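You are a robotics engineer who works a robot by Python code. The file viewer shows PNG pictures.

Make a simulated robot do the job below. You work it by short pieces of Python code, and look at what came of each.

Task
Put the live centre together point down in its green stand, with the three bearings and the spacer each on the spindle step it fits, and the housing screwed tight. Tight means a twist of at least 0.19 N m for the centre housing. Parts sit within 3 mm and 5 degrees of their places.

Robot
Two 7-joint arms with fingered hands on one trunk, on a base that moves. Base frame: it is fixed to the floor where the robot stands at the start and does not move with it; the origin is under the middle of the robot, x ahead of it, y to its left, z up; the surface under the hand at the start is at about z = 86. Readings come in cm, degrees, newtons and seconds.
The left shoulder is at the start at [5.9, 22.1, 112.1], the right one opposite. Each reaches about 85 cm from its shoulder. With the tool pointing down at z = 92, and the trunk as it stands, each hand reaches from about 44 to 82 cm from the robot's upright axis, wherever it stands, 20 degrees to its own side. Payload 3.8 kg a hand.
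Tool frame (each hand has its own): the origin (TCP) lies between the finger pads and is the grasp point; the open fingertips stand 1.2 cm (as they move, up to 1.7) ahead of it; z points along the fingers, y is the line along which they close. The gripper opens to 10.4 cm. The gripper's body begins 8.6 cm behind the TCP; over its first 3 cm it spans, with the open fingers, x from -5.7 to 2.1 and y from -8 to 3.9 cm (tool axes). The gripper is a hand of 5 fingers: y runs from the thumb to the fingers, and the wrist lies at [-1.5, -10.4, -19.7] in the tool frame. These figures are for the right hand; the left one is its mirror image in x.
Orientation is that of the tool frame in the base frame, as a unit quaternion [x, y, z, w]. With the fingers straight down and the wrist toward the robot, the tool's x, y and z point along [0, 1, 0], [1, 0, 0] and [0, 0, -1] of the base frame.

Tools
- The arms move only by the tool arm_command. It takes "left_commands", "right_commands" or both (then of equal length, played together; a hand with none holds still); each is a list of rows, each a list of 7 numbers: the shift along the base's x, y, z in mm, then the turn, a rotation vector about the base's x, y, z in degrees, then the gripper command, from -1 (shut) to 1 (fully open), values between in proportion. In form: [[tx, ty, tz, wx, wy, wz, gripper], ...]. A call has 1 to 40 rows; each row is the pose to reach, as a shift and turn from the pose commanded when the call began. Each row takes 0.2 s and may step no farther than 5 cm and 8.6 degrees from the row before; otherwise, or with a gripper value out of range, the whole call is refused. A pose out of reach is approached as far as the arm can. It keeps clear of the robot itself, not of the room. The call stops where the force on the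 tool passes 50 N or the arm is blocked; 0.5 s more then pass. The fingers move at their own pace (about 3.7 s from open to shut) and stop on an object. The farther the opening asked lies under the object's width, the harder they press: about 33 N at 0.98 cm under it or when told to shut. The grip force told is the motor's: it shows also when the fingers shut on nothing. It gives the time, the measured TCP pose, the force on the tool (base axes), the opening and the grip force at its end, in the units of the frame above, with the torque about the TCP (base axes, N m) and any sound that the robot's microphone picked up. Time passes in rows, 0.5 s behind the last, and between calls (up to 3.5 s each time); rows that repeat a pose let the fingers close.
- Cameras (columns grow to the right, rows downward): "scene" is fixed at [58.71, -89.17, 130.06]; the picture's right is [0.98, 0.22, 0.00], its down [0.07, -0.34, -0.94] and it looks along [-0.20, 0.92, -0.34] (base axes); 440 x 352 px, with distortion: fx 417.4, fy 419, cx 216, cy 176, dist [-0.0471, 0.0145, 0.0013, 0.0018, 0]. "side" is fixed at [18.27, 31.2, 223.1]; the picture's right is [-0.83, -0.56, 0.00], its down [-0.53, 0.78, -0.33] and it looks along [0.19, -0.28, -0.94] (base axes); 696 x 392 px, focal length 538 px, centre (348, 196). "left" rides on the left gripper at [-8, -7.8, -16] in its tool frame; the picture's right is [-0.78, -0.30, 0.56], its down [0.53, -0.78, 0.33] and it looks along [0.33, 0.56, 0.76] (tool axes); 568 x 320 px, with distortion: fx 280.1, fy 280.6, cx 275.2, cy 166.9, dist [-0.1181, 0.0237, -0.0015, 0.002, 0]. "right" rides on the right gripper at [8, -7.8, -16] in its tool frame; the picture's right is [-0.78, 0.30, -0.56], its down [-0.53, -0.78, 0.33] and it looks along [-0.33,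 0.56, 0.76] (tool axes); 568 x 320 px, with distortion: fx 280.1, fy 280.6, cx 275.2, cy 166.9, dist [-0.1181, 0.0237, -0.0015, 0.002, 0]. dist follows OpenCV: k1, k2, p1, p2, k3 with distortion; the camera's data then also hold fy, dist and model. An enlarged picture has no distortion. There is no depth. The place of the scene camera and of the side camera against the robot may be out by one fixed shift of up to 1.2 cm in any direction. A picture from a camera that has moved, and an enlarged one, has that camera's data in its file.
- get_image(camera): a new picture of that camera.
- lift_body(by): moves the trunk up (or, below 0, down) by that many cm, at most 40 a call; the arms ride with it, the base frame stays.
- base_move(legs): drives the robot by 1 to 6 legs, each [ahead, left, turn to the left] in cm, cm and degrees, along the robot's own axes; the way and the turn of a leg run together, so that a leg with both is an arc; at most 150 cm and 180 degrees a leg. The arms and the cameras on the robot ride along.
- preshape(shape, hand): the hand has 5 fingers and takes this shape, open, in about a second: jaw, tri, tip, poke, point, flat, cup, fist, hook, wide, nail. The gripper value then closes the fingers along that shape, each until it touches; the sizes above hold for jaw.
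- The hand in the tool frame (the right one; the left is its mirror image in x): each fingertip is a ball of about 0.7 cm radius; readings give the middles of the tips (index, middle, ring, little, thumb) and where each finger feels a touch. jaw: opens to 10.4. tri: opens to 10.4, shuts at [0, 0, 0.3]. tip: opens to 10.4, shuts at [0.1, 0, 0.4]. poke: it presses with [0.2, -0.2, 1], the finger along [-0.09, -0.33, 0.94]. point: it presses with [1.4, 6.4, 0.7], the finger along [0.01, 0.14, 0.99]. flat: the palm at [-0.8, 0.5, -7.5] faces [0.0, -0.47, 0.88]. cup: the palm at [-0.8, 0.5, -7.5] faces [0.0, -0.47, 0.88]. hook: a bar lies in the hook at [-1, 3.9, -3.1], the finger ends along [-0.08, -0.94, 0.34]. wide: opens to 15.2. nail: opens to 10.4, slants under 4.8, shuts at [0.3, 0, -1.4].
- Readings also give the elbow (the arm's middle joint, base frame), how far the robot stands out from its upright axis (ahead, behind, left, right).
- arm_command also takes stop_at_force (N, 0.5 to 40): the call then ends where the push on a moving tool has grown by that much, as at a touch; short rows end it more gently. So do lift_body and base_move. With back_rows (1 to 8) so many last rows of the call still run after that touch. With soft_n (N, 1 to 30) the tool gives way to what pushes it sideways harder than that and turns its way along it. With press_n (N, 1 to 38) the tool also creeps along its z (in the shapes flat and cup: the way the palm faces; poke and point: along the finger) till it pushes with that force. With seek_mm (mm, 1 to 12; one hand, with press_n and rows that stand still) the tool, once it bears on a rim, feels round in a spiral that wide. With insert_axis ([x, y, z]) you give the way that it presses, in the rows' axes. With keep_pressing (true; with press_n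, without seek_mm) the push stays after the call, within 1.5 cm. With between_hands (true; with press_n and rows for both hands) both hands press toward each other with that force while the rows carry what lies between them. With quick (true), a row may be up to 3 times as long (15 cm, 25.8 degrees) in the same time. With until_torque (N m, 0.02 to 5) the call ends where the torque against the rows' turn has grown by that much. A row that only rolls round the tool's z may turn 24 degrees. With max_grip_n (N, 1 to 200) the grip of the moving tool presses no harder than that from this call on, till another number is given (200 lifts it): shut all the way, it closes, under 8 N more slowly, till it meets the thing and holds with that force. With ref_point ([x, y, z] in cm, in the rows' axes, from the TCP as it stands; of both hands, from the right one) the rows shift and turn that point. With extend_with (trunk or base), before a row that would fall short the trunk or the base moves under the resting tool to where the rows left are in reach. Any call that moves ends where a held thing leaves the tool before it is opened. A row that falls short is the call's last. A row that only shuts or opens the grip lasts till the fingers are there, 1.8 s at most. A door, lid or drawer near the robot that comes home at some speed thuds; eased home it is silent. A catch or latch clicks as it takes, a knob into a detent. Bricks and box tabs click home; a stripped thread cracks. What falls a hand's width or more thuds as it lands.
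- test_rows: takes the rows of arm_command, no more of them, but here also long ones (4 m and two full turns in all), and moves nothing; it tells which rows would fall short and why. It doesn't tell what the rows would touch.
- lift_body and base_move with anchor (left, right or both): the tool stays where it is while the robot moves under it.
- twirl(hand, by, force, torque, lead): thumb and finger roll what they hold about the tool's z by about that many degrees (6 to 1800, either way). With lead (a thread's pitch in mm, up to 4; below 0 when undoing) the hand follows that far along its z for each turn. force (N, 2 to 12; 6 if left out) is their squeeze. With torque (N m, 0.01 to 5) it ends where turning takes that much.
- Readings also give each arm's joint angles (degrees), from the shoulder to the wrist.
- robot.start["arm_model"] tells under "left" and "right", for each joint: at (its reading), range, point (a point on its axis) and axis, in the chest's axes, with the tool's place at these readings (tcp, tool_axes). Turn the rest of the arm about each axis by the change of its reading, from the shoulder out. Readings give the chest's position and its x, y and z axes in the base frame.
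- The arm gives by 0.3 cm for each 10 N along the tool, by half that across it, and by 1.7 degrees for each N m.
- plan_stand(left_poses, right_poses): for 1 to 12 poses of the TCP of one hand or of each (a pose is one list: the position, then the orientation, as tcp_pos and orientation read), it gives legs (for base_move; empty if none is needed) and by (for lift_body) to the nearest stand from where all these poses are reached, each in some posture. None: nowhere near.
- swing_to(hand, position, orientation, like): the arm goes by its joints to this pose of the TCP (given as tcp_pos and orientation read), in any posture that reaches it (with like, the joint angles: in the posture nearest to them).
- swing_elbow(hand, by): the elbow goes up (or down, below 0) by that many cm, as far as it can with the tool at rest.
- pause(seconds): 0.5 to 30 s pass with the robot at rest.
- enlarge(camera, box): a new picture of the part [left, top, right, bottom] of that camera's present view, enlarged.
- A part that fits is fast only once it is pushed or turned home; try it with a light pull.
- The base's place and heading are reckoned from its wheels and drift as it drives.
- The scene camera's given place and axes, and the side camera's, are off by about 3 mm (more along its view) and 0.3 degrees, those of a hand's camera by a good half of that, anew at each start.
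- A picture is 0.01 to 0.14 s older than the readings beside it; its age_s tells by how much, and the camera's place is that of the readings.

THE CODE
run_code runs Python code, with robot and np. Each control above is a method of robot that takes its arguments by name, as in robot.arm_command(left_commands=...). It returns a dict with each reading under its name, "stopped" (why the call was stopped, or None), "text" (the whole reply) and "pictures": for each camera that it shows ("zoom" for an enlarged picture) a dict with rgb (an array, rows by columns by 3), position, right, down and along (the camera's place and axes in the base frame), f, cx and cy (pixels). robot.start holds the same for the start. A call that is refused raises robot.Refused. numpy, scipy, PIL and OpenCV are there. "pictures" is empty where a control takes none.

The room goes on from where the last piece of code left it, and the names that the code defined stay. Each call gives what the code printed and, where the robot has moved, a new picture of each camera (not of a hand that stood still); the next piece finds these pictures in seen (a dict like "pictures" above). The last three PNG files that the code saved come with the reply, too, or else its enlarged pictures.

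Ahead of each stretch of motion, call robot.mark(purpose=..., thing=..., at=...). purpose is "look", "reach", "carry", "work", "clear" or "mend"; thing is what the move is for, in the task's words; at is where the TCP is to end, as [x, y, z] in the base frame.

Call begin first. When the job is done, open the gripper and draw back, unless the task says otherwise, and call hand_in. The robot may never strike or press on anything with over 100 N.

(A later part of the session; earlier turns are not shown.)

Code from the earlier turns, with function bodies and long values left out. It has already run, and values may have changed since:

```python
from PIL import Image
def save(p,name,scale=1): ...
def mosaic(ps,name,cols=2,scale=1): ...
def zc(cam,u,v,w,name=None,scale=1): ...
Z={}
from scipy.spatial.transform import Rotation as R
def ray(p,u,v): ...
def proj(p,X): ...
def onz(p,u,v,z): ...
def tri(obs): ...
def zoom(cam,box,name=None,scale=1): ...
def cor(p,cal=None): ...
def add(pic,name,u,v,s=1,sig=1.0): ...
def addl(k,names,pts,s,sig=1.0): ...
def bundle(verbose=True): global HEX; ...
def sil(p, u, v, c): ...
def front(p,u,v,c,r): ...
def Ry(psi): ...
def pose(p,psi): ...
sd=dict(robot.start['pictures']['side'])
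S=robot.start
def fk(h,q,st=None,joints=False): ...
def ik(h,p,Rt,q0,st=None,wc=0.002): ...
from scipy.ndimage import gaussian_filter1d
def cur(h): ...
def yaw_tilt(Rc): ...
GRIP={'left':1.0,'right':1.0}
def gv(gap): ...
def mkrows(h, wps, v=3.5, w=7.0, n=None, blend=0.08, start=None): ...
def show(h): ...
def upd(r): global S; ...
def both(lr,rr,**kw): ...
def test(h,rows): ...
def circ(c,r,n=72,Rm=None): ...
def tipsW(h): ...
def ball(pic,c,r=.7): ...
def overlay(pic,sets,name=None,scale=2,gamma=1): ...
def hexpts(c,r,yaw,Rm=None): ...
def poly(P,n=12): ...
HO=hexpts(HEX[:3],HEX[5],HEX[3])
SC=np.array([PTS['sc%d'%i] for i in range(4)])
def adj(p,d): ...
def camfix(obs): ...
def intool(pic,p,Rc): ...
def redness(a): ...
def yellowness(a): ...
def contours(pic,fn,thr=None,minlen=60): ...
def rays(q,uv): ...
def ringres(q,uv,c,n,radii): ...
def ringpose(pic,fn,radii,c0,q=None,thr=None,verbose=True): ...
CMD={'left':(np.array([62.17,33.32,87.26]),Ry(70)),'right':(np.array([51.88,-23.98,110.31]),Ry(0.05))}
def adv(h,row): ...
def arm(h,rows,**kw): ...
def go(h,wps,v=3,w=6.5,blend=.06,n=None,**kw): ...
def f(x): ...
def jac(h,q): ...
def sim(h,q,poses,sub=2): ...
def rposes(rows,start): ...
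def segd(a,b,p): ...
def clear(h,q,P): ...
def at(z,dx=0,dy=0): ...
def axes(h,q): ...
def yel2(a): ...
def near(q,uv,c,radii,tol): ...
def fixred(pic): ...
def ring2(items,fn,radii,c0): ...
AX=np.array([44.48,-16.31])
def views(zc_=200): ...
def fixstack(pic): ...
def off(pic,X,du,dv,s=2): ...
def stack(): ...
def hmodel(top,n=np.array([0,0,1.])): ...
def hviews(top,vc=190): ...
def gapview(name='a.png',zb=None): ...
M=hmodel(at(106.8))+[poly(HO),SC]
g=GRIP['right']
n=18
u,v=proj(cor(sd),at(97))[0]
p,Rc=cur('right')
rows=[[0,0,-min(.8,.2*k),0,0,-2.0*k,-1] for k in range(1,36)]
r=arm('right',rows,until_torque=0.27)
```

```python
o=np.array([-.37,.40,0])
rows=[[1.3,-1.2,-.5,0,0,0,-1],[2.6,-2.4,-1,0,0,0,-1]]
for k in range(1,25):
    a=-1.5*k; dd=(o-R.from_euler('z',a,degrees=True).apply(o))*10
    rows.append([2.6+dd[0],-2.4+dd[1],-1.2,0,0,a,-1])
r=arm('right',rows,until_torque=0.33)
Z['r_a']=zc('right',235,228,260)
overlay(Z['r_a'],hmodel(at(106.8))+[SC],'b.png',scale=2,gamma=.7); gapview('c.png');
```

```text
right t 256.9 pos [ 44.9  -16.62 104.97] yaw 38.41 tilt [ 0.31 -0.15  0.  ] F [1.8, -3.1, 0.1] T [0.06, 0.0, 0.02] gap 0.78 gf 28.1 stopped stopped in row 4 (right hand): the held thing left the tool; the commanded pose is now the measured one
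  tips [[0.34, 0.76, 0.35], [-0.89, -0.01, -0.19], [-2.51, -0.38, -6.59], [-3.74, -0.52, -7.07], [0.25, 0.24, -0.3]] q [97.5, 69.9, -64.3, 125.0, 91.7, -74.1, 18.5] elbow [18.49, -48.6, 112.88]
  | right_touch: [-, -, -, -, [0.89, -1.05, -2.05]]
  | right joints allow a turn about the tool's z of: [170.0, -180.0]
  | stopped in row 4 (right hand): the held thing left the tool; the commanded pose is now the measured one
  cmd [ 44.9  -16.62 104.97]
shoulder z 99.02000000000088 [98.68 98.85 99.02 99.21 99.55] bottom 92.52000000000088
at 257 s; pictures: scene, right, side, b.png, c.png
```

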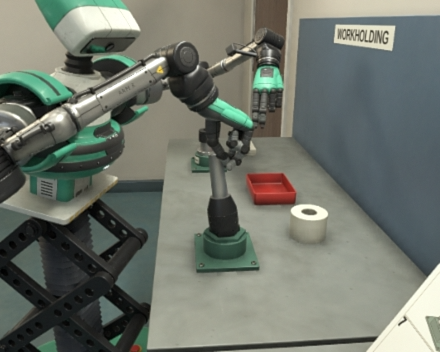

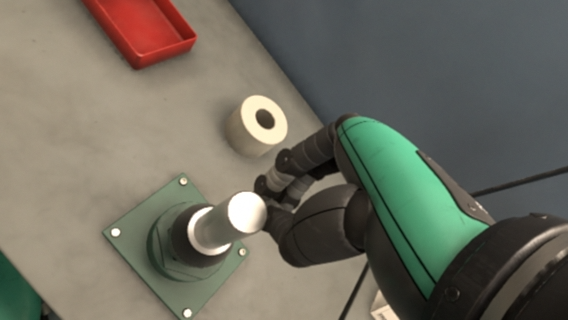

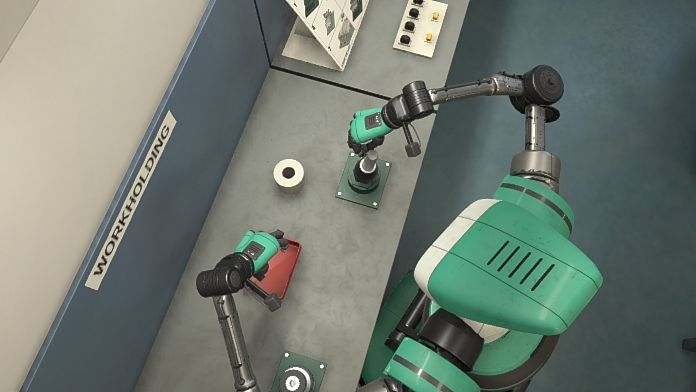

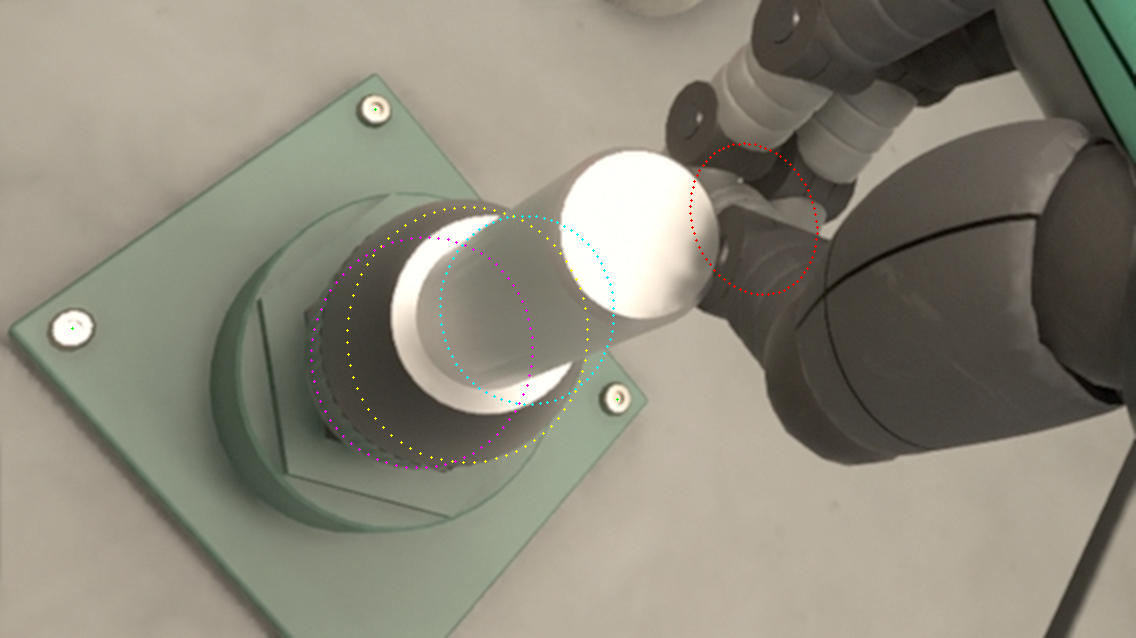

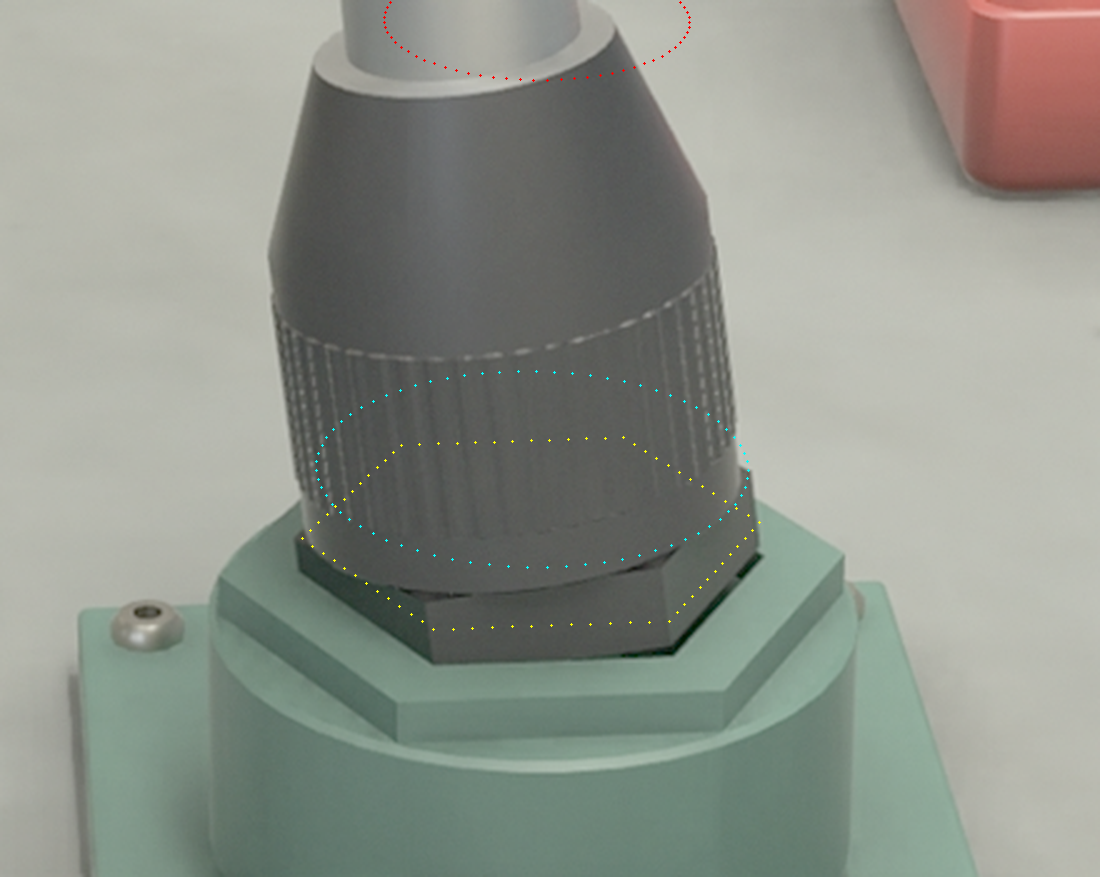

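```python
Z['c_b']=zc('scene',228,195,150); u,v=proj(cor(sd),at(97))[0]; Z['s_a']=zc('side',u,v,116)
top=onz(cor(Z['r_a']),637/2,234/2,107.1); print(top,top[:2]-AX)
d=(AX-top[:2]); d=d/np.linalg.norm(d); xt=-cur('right')[1].apply([1,0,0])[:2]; d=(d+xt)/np.linalg.norm(d+xt)*28; print(d)
robot.mark(purpose='mend',thing='let the leaning live centre settle back in its stand',at=list(cur('right')[0]+np.r_[d/10,0]))
n=12
r=arm('right',[[d[0]*k/n,d[1]*k/n,0,0,0,0,-1] for k in range(1,n+1)])
Z['c_b']=zc('scene',228,195,150); Z['s_a']=zc('side',u,v,116)
overlay(Z['c_b'],M,'a.png',scale=2.5,gamma=.7); overlay(Z['s_a'],M,'b.png',scale=2,gamma=.6); gapview('c.png');
```

```text
[ 42.2   -15.707 107.1  ] [-2.28   0.603]
[ 23.428 -15.333]
right t 259.7 pos [ 46.85 -18.05 105.03] yaw 38.56 tilt [ 0.363 -0.302  0.   ] F [-0.9, 0.5, -0.5] T [0.02, -0.04, 0.05] gap 0.0 gf 27.7 stopped stopped in row 11 (right hand): the held thing left the tool; the commanded pose is now the measured one
  tips [[0.86, 0.26, 0.36], [-0.94, -0.63, -0.37], [-2.51, -0.38, -6.59], [-3.74, -0.52, -7.07], [-0.07, 0.5, -0.14]] q [96.7, 69.1, -64.2, 120.4, 92.0, -74.0, 14.2] elbow [18.93, -48.34, 113.06]
  | right joints allow a turn about the tool's z of: [170.0, -170.0]
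  | stopped in row 11 (right hand): the held thing left the tool; the commanded pose is now the measured one
  cmd [ 46.85 -18.05 105.03]
shoulder z 98.19000000000045 [98.2  98.19 98.19 98.18 98.18] bottom 91.69000000000045
at 260 s; pictures: scene, right, side, a.png, b.png, c.png
```

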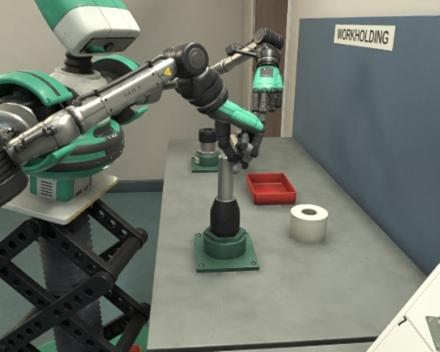

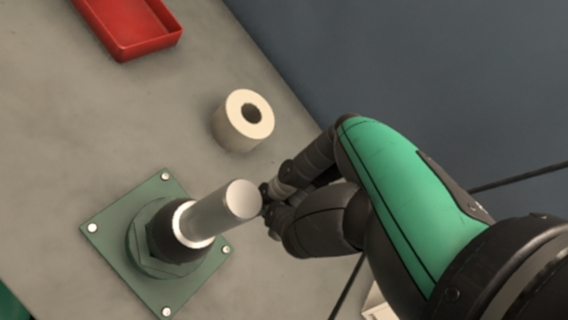

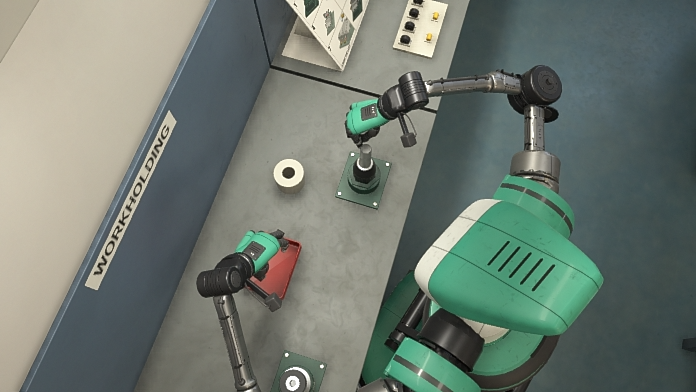

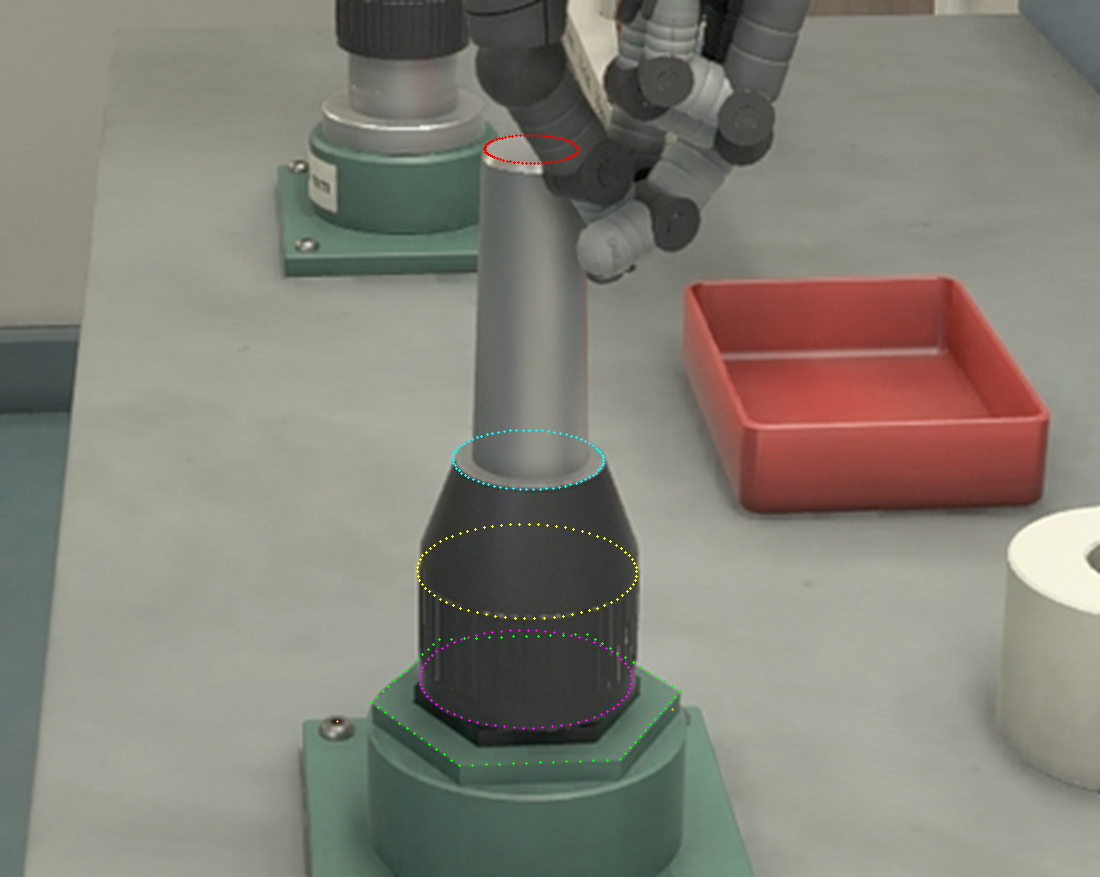

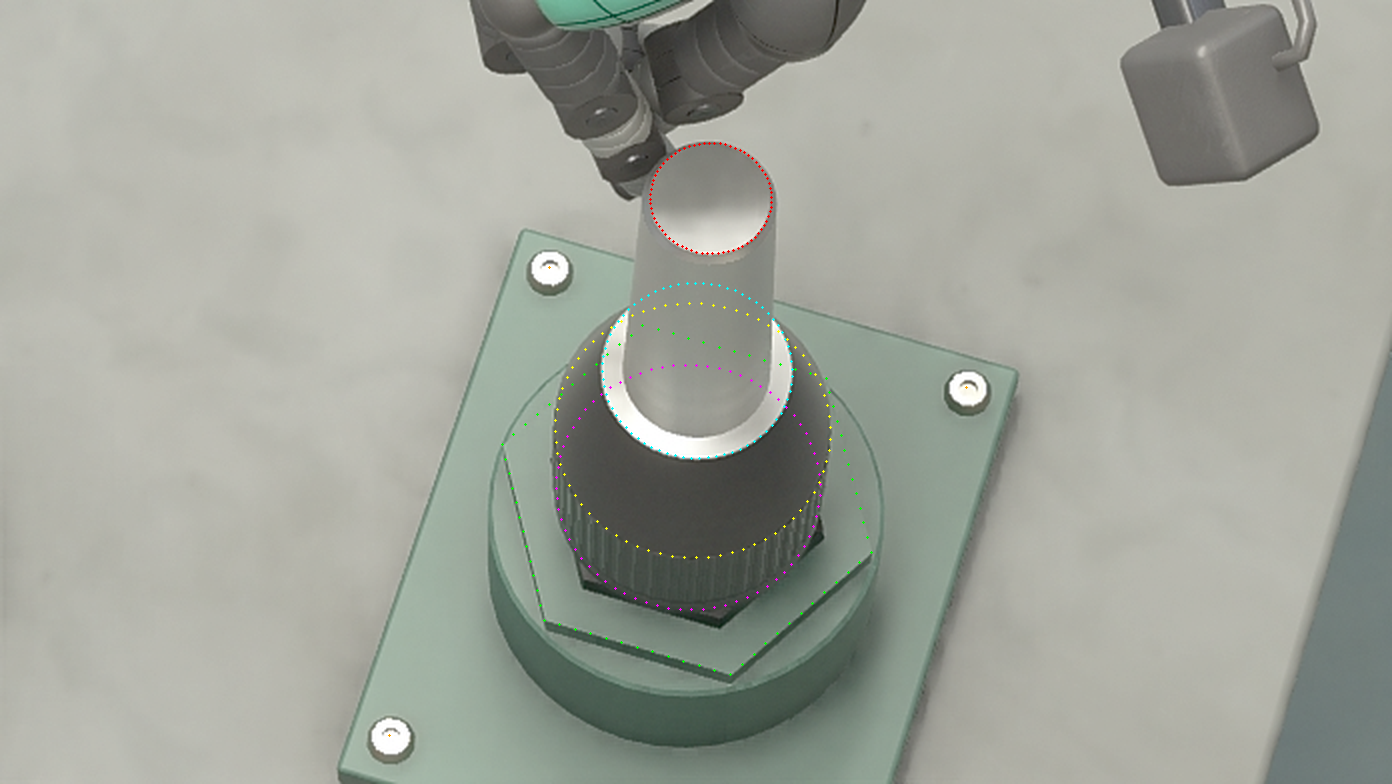

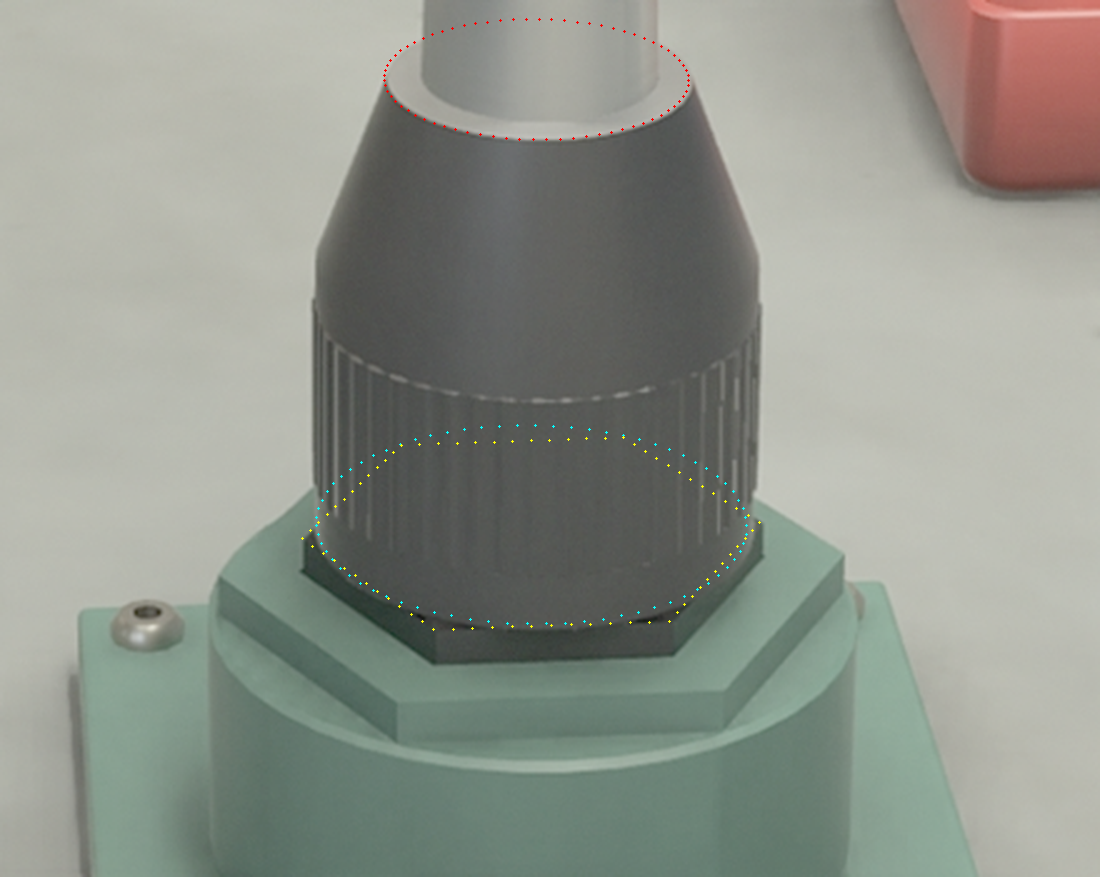

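```python
robot.mark(purpose='mend',thing='grip the housing anew',at=list(at(105.0)))
r=arm('right',[[0,0,0,0,0,0,gv(4.4)]])
AX=np.array([44.52,-16.29])
b=Ry(40).apply([.10,0,0])
if S['right_finger_gap']>4.0:
    r=go('right',[(at(105.0,b[0],b[1]),40,None)],v=.6,stop_at_force=3)
Z['r_a']=zc('right',235,228,260); p,Rc=cur('right'); print(Rc.inv().apply(at(104.7)-p))
overlay(Z['r_a'],hmodel(at(106.8))+[SC],'b.png',scale=2,gamma=.7);
```

```text
right t 261.0 pos [ 46.9  -18.04 105.04] yaw 38.56 tilt [ 0.363 -0.302  0.   ] F [-0.5, 0.1, 0.9] T [-0.01, 0.01, -0.03] gap 4.39 gf 0.1 stopped None
  tips [[0.92, 2.93, 0.5], [-0.92, 2.96, 0.45], [-2.52, -0.63, -5.52], [-3.74, -0.77, -6.23], [-0.14, -3.1, 0.24]] q [96.7, 69.1, -64.2, 120.4, 92.0, -74.0, 14.2] elbow [18.93, -48.34, 113.06]
  | left_mean force: [0.06, -0.06, 0.03]
  | right_mean force: [-0.32, 0.13, -0.02]
  | right joints allow a turn about the tool's z of: [170.0, -170.0]
  cmd [ 46.85 -18.05 105.03]
right t 263.0 pos [ 44.44 -16.05 104.86] yaw 40.05 tilt [0.152 0.056 0.   ] F [-0.8, 0.1, -0.1] T [0.0, -0.03, -0.05] gap 4.26 gf 0.0 stopped None
  tips [[0.92, 2.93, 0.5], [-0.92, 2.96, 0.45], [-2.52, -0.63, -5.52], [-3.74, -0.77, -6.23], [0.0, -2.89, 0.32]] q [96.8, 69.2, -63.4, 125.1, 92.4, -74.6, 17.6] elbow [18.81, -48.66, 112.96]
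  | right joints allow a turn about the tool's z of: [170.0, -180.0]
  cmd [ 44.456 -16.213 105.   ]
[-0.236 -0.093  0.159]
at 263 s; pictures: scene, right, side, b.png
```

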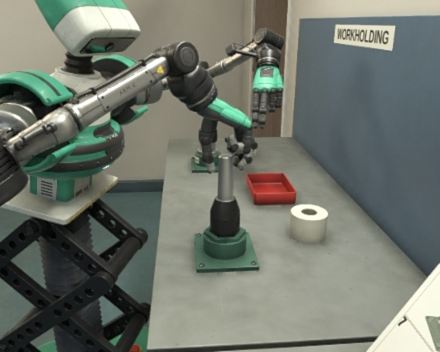

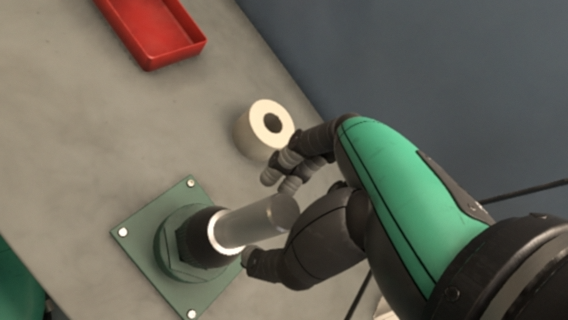

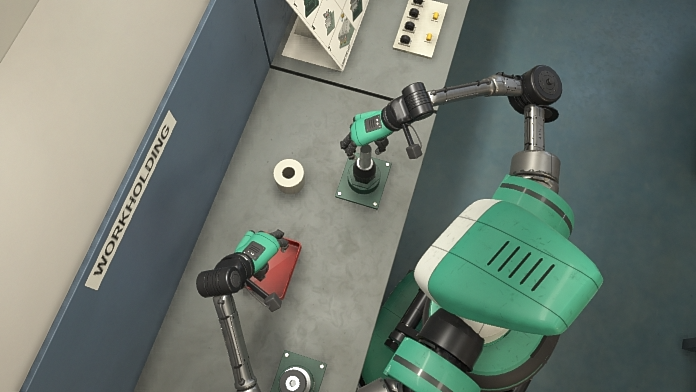

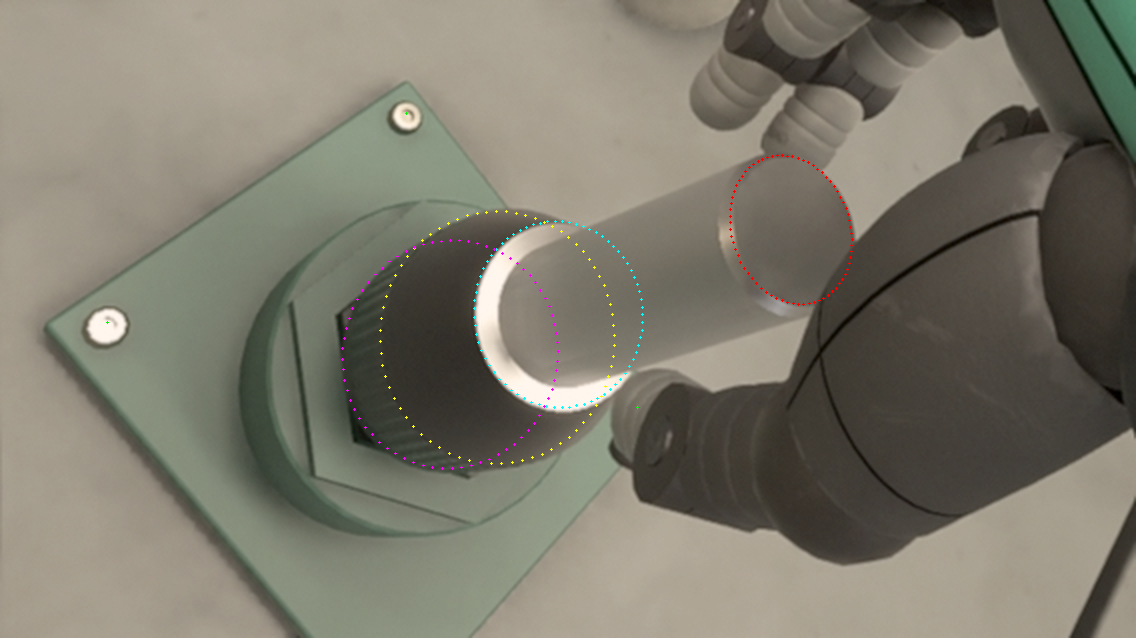

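```python
robot.mark(purpose='work',thing='screw the housing tight',at=list(at(104.9)))
d=Ry(40).apply([-1.0,-.7,0])
r=arm('right',[[d[0],d[1],0,0,0,0,gv(4.0)]]+[[d[0],d[1],0,0,0,0,-1]]*5,max_grip_n=20)
gapview('a.png'); G0=Z['g']
tot=0; T0=0.0
for step in (8,6,6,6):
    r=arm('right',[[0,0,0,0,0,-a,-1] for a in np.arange(1,step+.1,1.0)],until_torque=float(max(.08,.34-T0)))
    tot+=step; T0=S['right_ft_torque'][2]; tx=S['right_fingertips'][4][0]
    print('>>> turned',tot,'Tz',T0,'thumb x',tx)
    if r['stopped'] or T0>.27 or abs(tx)>.3 or np.linalg.norm(S['right_wrist_force'][:2])>4.5: break
r=arm('right',[[0,0,0,0,0,0,gv(4.6)]])
gapview('b.png'); G1=Z['g']
```

```text
right t 265.5 pos [ 44.41 -16.2  104.92] yaw 40.05 tilt [0.152 0.056 0.   ] F [0.1, -0.4, -0.1] T [0.02, -0.02, 0.01] gap 2.05 gf 16.2 stopped None
  tips [[0.94, 1.59, 0.38], [-0.9, 1.64, 0.37], [-2.47, -0.72, -6.39], [-3.65, -0.66, -6.87], [-0.01, -1.88, 0.29]] q [96.6, 69.4, -63.4, 125.0, 92.4, -74.5, 17.4] elbow [18.49, -48.59, 112.91]
  | left_mean force: [0.24, -0.08, -0.18]
  | right_mean force: [-0.21, 0.11, 0.14]
  | right_touch: [[0.61, 1.21, 0.43], [-0.69, 1.28, 0.35], -, -, [-0.03, -1.43, 0.32]]
  | right joints allow a turn about the tool's z of: [170.0, -180.0]
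  cmd [ 44.466 -16.335 105.   ]
shoulder z 98.18000000000045 [98.19 98.18 98.19 98.18 98.18] bottom 91.68000000000045
right t 267.4 pos [ 44.39 -16.15 104.92] yaw 32.10 tilt [ 0.211  0.145 -0.   ] F [-1.4, 0.6, -0.4] T [0.04, 0.0, 0.08] gap 1.89 gf 20.0 stopped None
  tips [[0.96, 1.54, 0.36], [-0.9, 1.64, 0.33], [-2.53, -0.49, -6.57], [-3.72, -0.57, -7.09], [-0.05, -1.75, 0.15]] q [97.5, 68.9, -63.8, 127.3, 87.4, -76.7, 27.8] elbow [19.01, -48.34, 113.1]
  | right_touch: [[0.69, 1.24, 0.34], [-0.71, 1.29, 0.36], -, -, [-0.17, -1.32, 0.22]]
  | right joints allow a turn about the tool's z of: [160.0, -190.0]
  cmd [ 44.466 -16.335 105.   ]
>>> turned 8 Tz 0.08 thumb x -0.05
right t 268.8 pos [ 44.41 -16.12 104.9 ] yaw 26.24 tilt [-0.097  0.061  0.   ] F [-1.6, 0.9, 0.5] T [0.01, -0.04, 0.18] gap 1.9 gf 20.0 stopped None
  tips [[0.96, 1.54, 0.36], [-0.86, 1.64, 0.35], [-2.53, -0.49, -6.57], [-3.72, -0.57, -7.09], [-0.26, -1.77, 0.27]] q [98.2, 68.0, -64.1, 128.6, 83.8, -79.1, 35.2] elbow [19.23, -48.08, 113.14]
  | right_touch: [[0.68, 1.17, 0.43], [-0.71, 1.3, 0.39], -, -, [-0.21, -1.29, 0.1]]
  | right joints allow a turn about the tool's z of: [160.0, -190.0]
  cmd [ 44.466 -16.335 105.   ]
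>>> turned 14 Tz 0.18 thumb x -0.26
right t 270.9 pos [ 44.36 -16.16 104.96] yaw 20.62 tilt [-0.065 -0.094 -0.   ] F [-1.1, 1.5, -0.2] T [0.04, -0.02, 0.25] gap 1.9 gf 20.0 stopped None
  tips [[0.9, 1.53, 0.33], [-0.88, 1.55, 0.31], [-2.53, -0.49, -6.57], [-3.72, -0.57, -7.09], [-0.03, -1.9, 0.27]] q [98.8, 67.1, -64.5, 129.5, 80.8, -81.7, 41.9] elbow [19.83, -48.06, 113.49]
  | right_touch: [[0.72, 1.14, 0.49], [-0.66, 1.15, 0.31], -, -, [-0.01, -1.38, 0.32]]
  | right joints allow a turn about the tool's z of: [150.0, -200.0]
  cmd [ 44.466 -16.335 105.   ]
>>> turned 20 Tz 0.25 thumb x -0.03
right t 272.5 pos [ 44.35 -16.18 104.96] yaw 14.79 tilt [ 0.252 -0.049  0.   ] F [-1.6, -1.2, 0.2] T [0.01, -0.04, 0.32] gap 1.92 gf 19.9 stopped None
  tips [[0.9, 1.53, 0.33], [-0.88, 1.55, 0.31], [-2.53, -0.49, -6.57], [-3.72, -0.57, -7.09], [-0.02, -1.86, 0.19]] q [99.3, 66.1, -64.8, 130.5, 78.0, -84.5, 49.0] elbow [20.13, -47.73, 113.52]
  | right_touch: [[0.68, 1.2, 0.44], [-0.55, 1.19, 0.27], -, -, [0.01, -1.46, 0.29]]
  | right joints allow a turn about the tool's z of: [150.0, -200.0]
  cmd [ 44.466 -16.335 105.   ]
>>> turned 26 Tz 0.32 thumb x -0.02
right t 274.2 pos [ 44.5  -16.32 104.98] yaw 14.38 tilt [0. 0. 0.] F [-1.1, 0.6, -0.2] T [0.01, 0.0, 0.02] gap 4.66 gf 0.0 stopped None
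  tips [[0.83, 3.03, 0.37], [-0.98, 2.93, 0.33], [-2.48, -0.61, -5.6], [-3.65, -0.79, -6.27], [0.04, -3.08, 0.3]] q [99.5, 65.9, -64.9, 130.5, 77.8, -85.0, 49.5] elbow [19.92, -47.83, 113.46]
  | left_mean force: [0.12, 0.05, -0.13]
  | right_mean force: [-0.11, -0.29, -0.34]
  | right joints allow a turn about the tool's z of: [150.0, -200.0]
  cmd [ 44.466 -16.335 105.   ]
shoulder z 98.19000000000045 [98.19 98.18 98.19 98.19 98.19] bottom 91.69000000000045
at 274 s; pictures: scene, right, side, a.png, b.png
```

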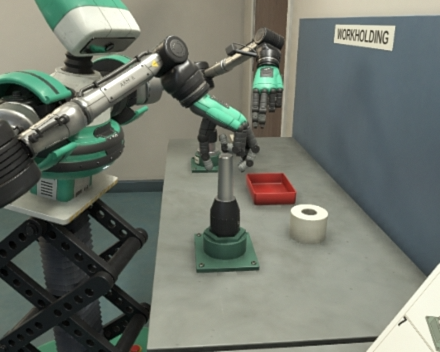

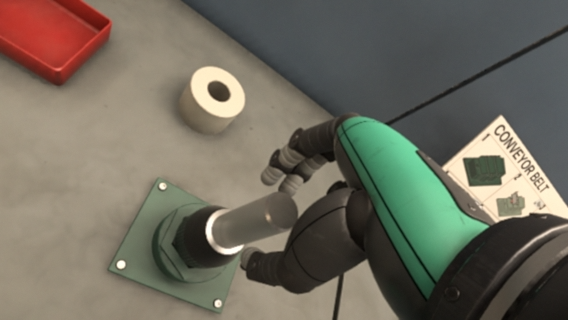

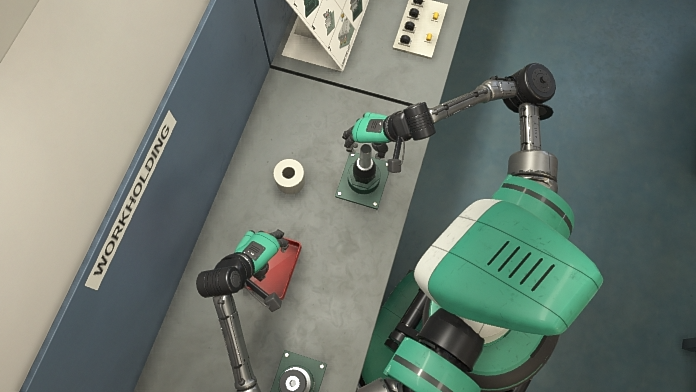

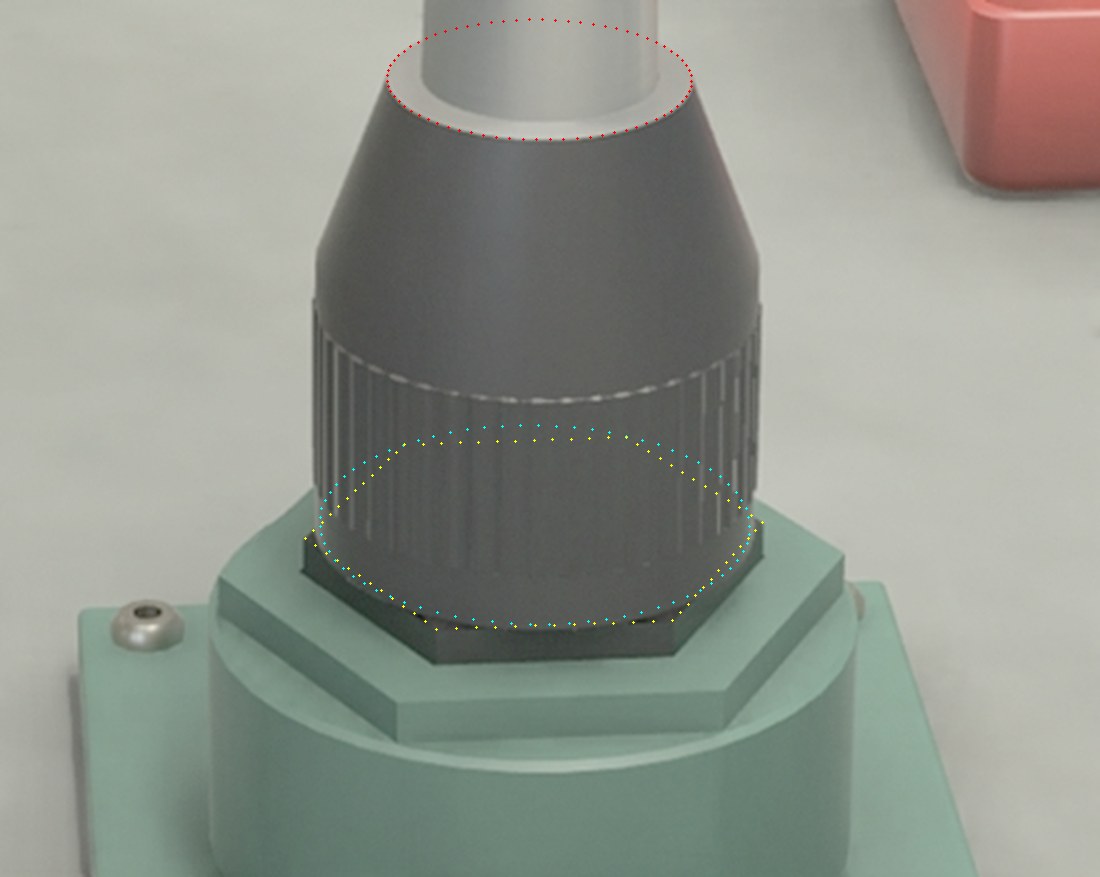

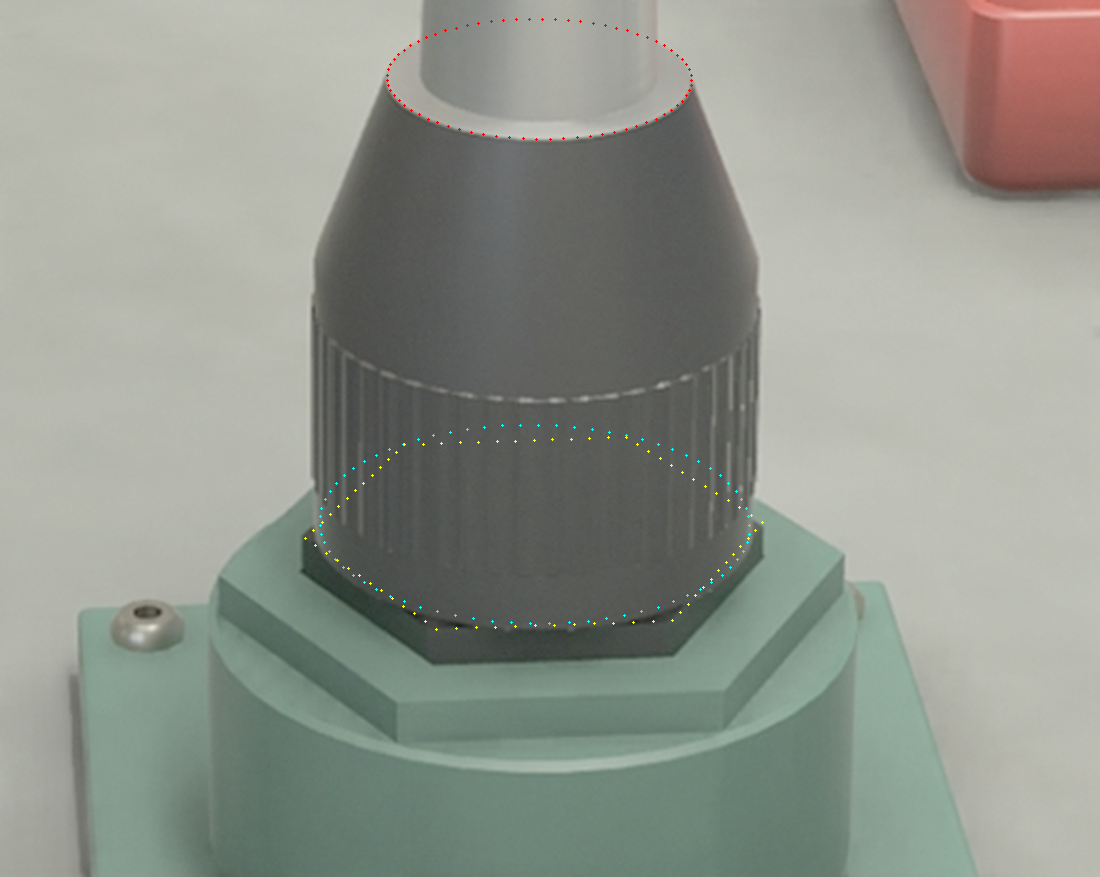

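```python
robot.mark(purpose='clear',thing='housing',at=[48,-28,114])
r=go('right',[(at(110.5),15,gv(6.5)),([48,-28,114],20,1.0)],v=1.8,blend=.1)
gapview('a.png'); G2=Z['g']
from scipy.ndimage import map_coordinates
def knurl(pic,c):
    q=cor(pic); a=np.array(pic['rgb']).astype(float).mean(-1); dirn=q['position'][:2]-c; a0=np.degrees(np.arctan2(dirn[1],dirn[0]))
    an=a0+np.arange(-65,65,.1); v=0
    for z in np.arange(92.9,94.6,.05):
        uv=proj(q,np.c_[c[0]+2.95*np.cos(np.radians(an)),c[1]+2.95*np.sin(np.radians(an)),0*an+z]); v=v+map_coordinates(a,[uv[:,1]-.5,uv[:,0]-.5],order=1)
    v=v-gaussian_filter1d(v,50); Ns=np.arange(30,70); A=np.array([np.sum(v*np.exp(1j*N*np.radians(an))) for N in Ns]); N=Ns[np.abs(A).argmax()]
    return N,np.degrees(np.angle(A[Ns==48][0]))/48
print(knurl(G0,AX),knurl(G1,AX-[.02,0]),knurl(G2,AX-[.02,0]))
Z['c_b']=zc('scene',228,200,170); u,v=proj(cor(sd),at(97))[0]; Z['s_a']=zc('side',u,v,116)
M=hmodel(at(106.8))+[poly(HO),SC]
overlay(Z['c_b'],M,'b.png',scale=2,gamma=.7); overlay(Z['s_a'],M,'c.png',scale=1.5,gamma=.6);
```

```text
right t 277.3 pos [ 48.1  -27.89 114.01] yaw 19.79 tilt [ 0.  0. -0.] F [-0.4, -0.1, -0.7] T [0.0, 0.02, -0.01] gap 9.86 gf 0.1 stopped None
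  tips [[0.88, 5.77, 0.32], [-0.91, 5.93, 0.43], [-2.51, -0.7, -5.49], [-3.64, -0.8, -6.23], [-0.08, -5.99, 0.22]] q [104.6, 71.8, -57.5, 109.5, 92.1, -89.4, 19.2] elbow [17.26, -49.21, 114.47]
  | right joints allow a turn about the tool's z of: [140.0, -90.0]
  cmd [ 48. -28. 114.]
shoulder z 98.19000000000045 [98.19 98.18 98.19 98.19 98.19] bottom 91.69000000000045
(np.int64(42), np.float64(-0.9511145961677734)) (np.int64(42), np.float64(-3.721856502800667)) (np.int64(42), np.float64(-3.7036665581912183))
at 277 s; pictures: scene, right, side, a.png, b.png, c.png
```

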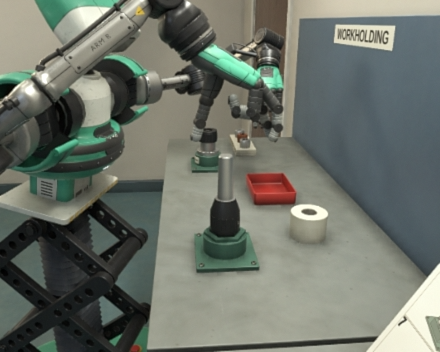

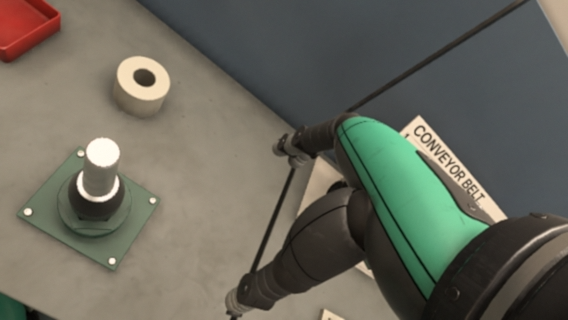

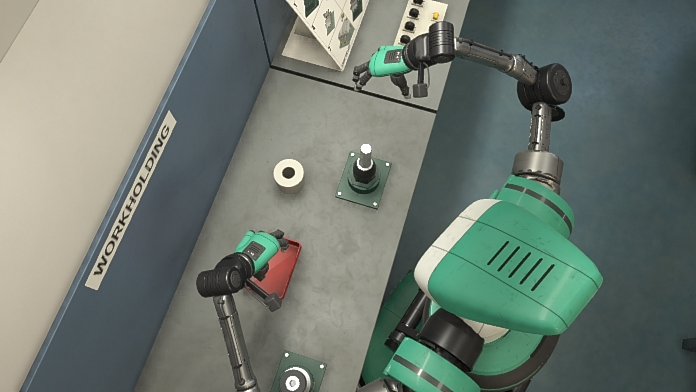

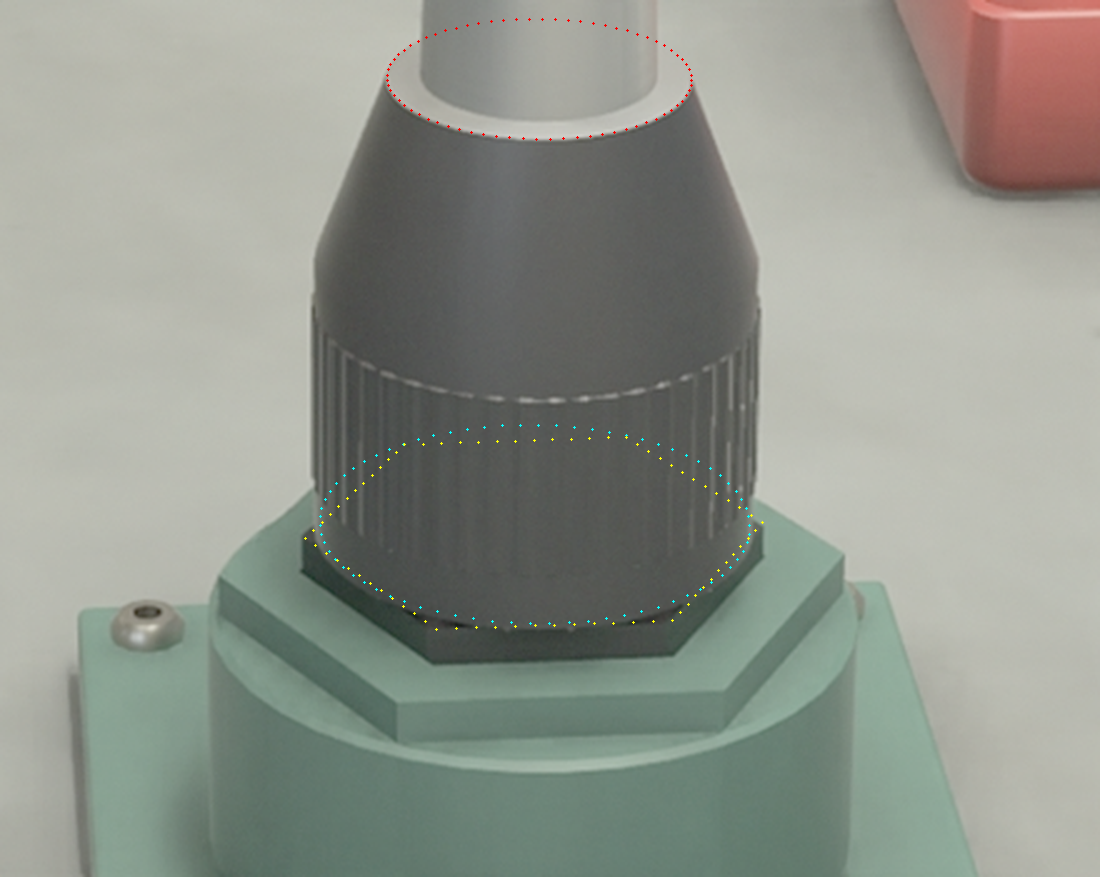

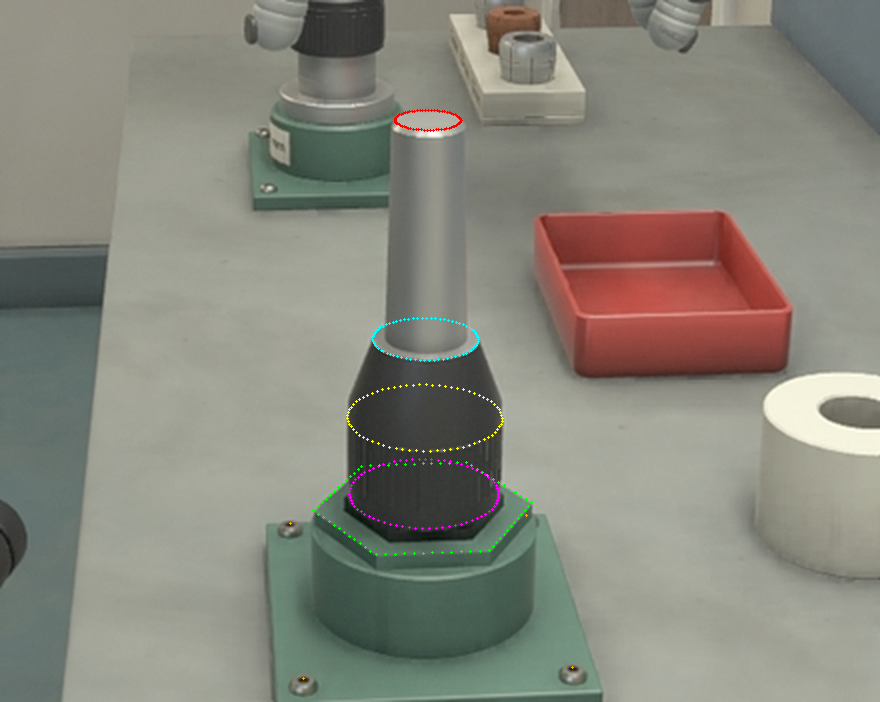

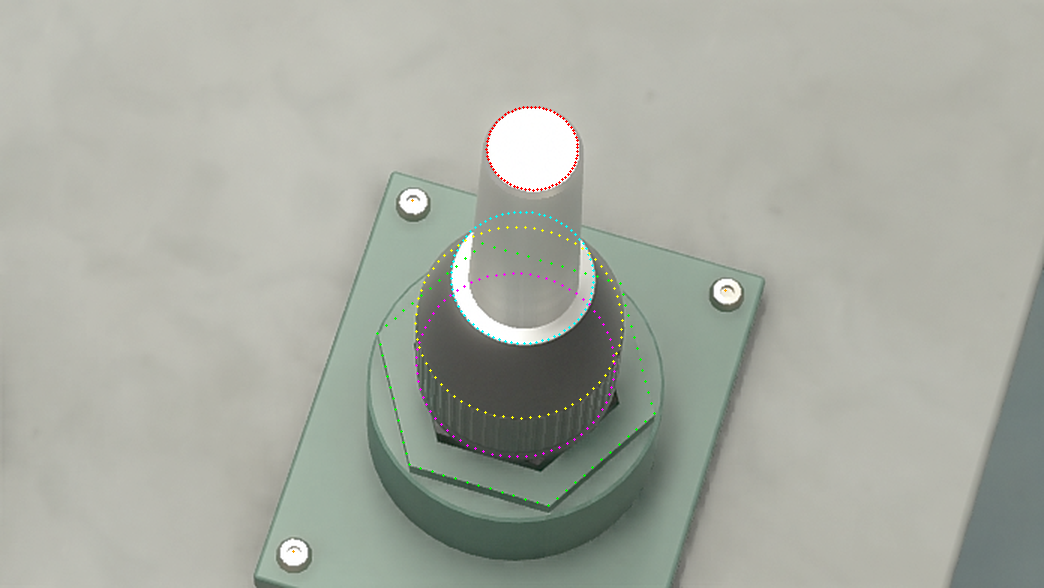

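```python
def unwrap(pic,c,z0,z1,span=80,rad=2.95):
    q=cor(pic); a=np.array(pic['rgb']).astype(float).mean(-1); dirn=q['position'][:2]-c; a0=np.degrees(np.arctan2(dirn[1],dirn[0]))
    an=np.round(a0)+np.arange(-span,span,.125); out=[]
    for z in np.linspace(z1,z0,110):
        uv=proj(q,np.c_[c[0]+rad*np.cos(np.radians(an)),c[1]+rad*np.sin(np.radians(an)),0*an+z]); out.append(map_coordinates(a,[uv[:,1]-.5,uv[:,0]-.5],order=3))
    return an,np.array(out)
ims=[]
for nm,pic,c in [('before',G0,AX),('after',G1,AX-[.03,0]),('now',G2,AX-[.03,0]),('side now',Z['s_a'],AX-[.03,0])]:
    an,U=unwrap(pic,c,92.2,95.3); lo,hi=np.percentile(U,[2,98]); ims.append(np.clip((U-lo)/(hi-lo),0,1)*255); ims.append(np.full((6,U.shape[1]),255.))
    v=U[5:25].max(0); v=v-gaussian_filter1d(v,40); w=np.hanning(len(v)); Ns=np.arange(36,60,.25); A=np.array([np.sum(w*v*np.exp(1j*N*np.radians(an))) for N in Ns])
    v2=U[35:85].mean(0); v2=v2-gaussian_filter1d(v2,40); h=len(an)//2; res=[]
    for sl in (slice(0,h),slice(h,None)):
        B=np.array([np.sum(np.hanning(h)*v2[sl]*np.exp(1j*N*np.radians(an[sl]))) for N in Ns]); res.append((Ns[np.abs(B).argmax()],round(np.degrees(np.angle(B[Ns==46][0]))/46,2)))
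    print(nm,'dash N',Ns[np.abs(A).argmax()],np.degrees(np.angle(A[Ns==46][0]))/46,res)
Image.fromarray(np.vstack(ims).astype(np.uint8)).save('a.png')
```

```text
before dash N 49.0 -0.6671477834920243 [(np.float64(42.5), np.float64(-1.54)), (np.float64(45.5), np.float64(-0.58))]
after dash N 49.0 -3.457756693745659 [(np.float64(42.0), np.float64(-3.87)), (np.float64(45.25), np.float64(-2.89))]
now dash N 48.75 -3.495204491810971 [(np.float64(42.25), np.float64(3.88)), (np.float64(45.5), np.float64(-2.89))]
side now dash N 45.25 3.695971876219253 [(np.float64(47.0), np.float64(2.54)), (np.float64(46.75), np.float64(-3.83))]
at 277 s; pictures: a.png
```

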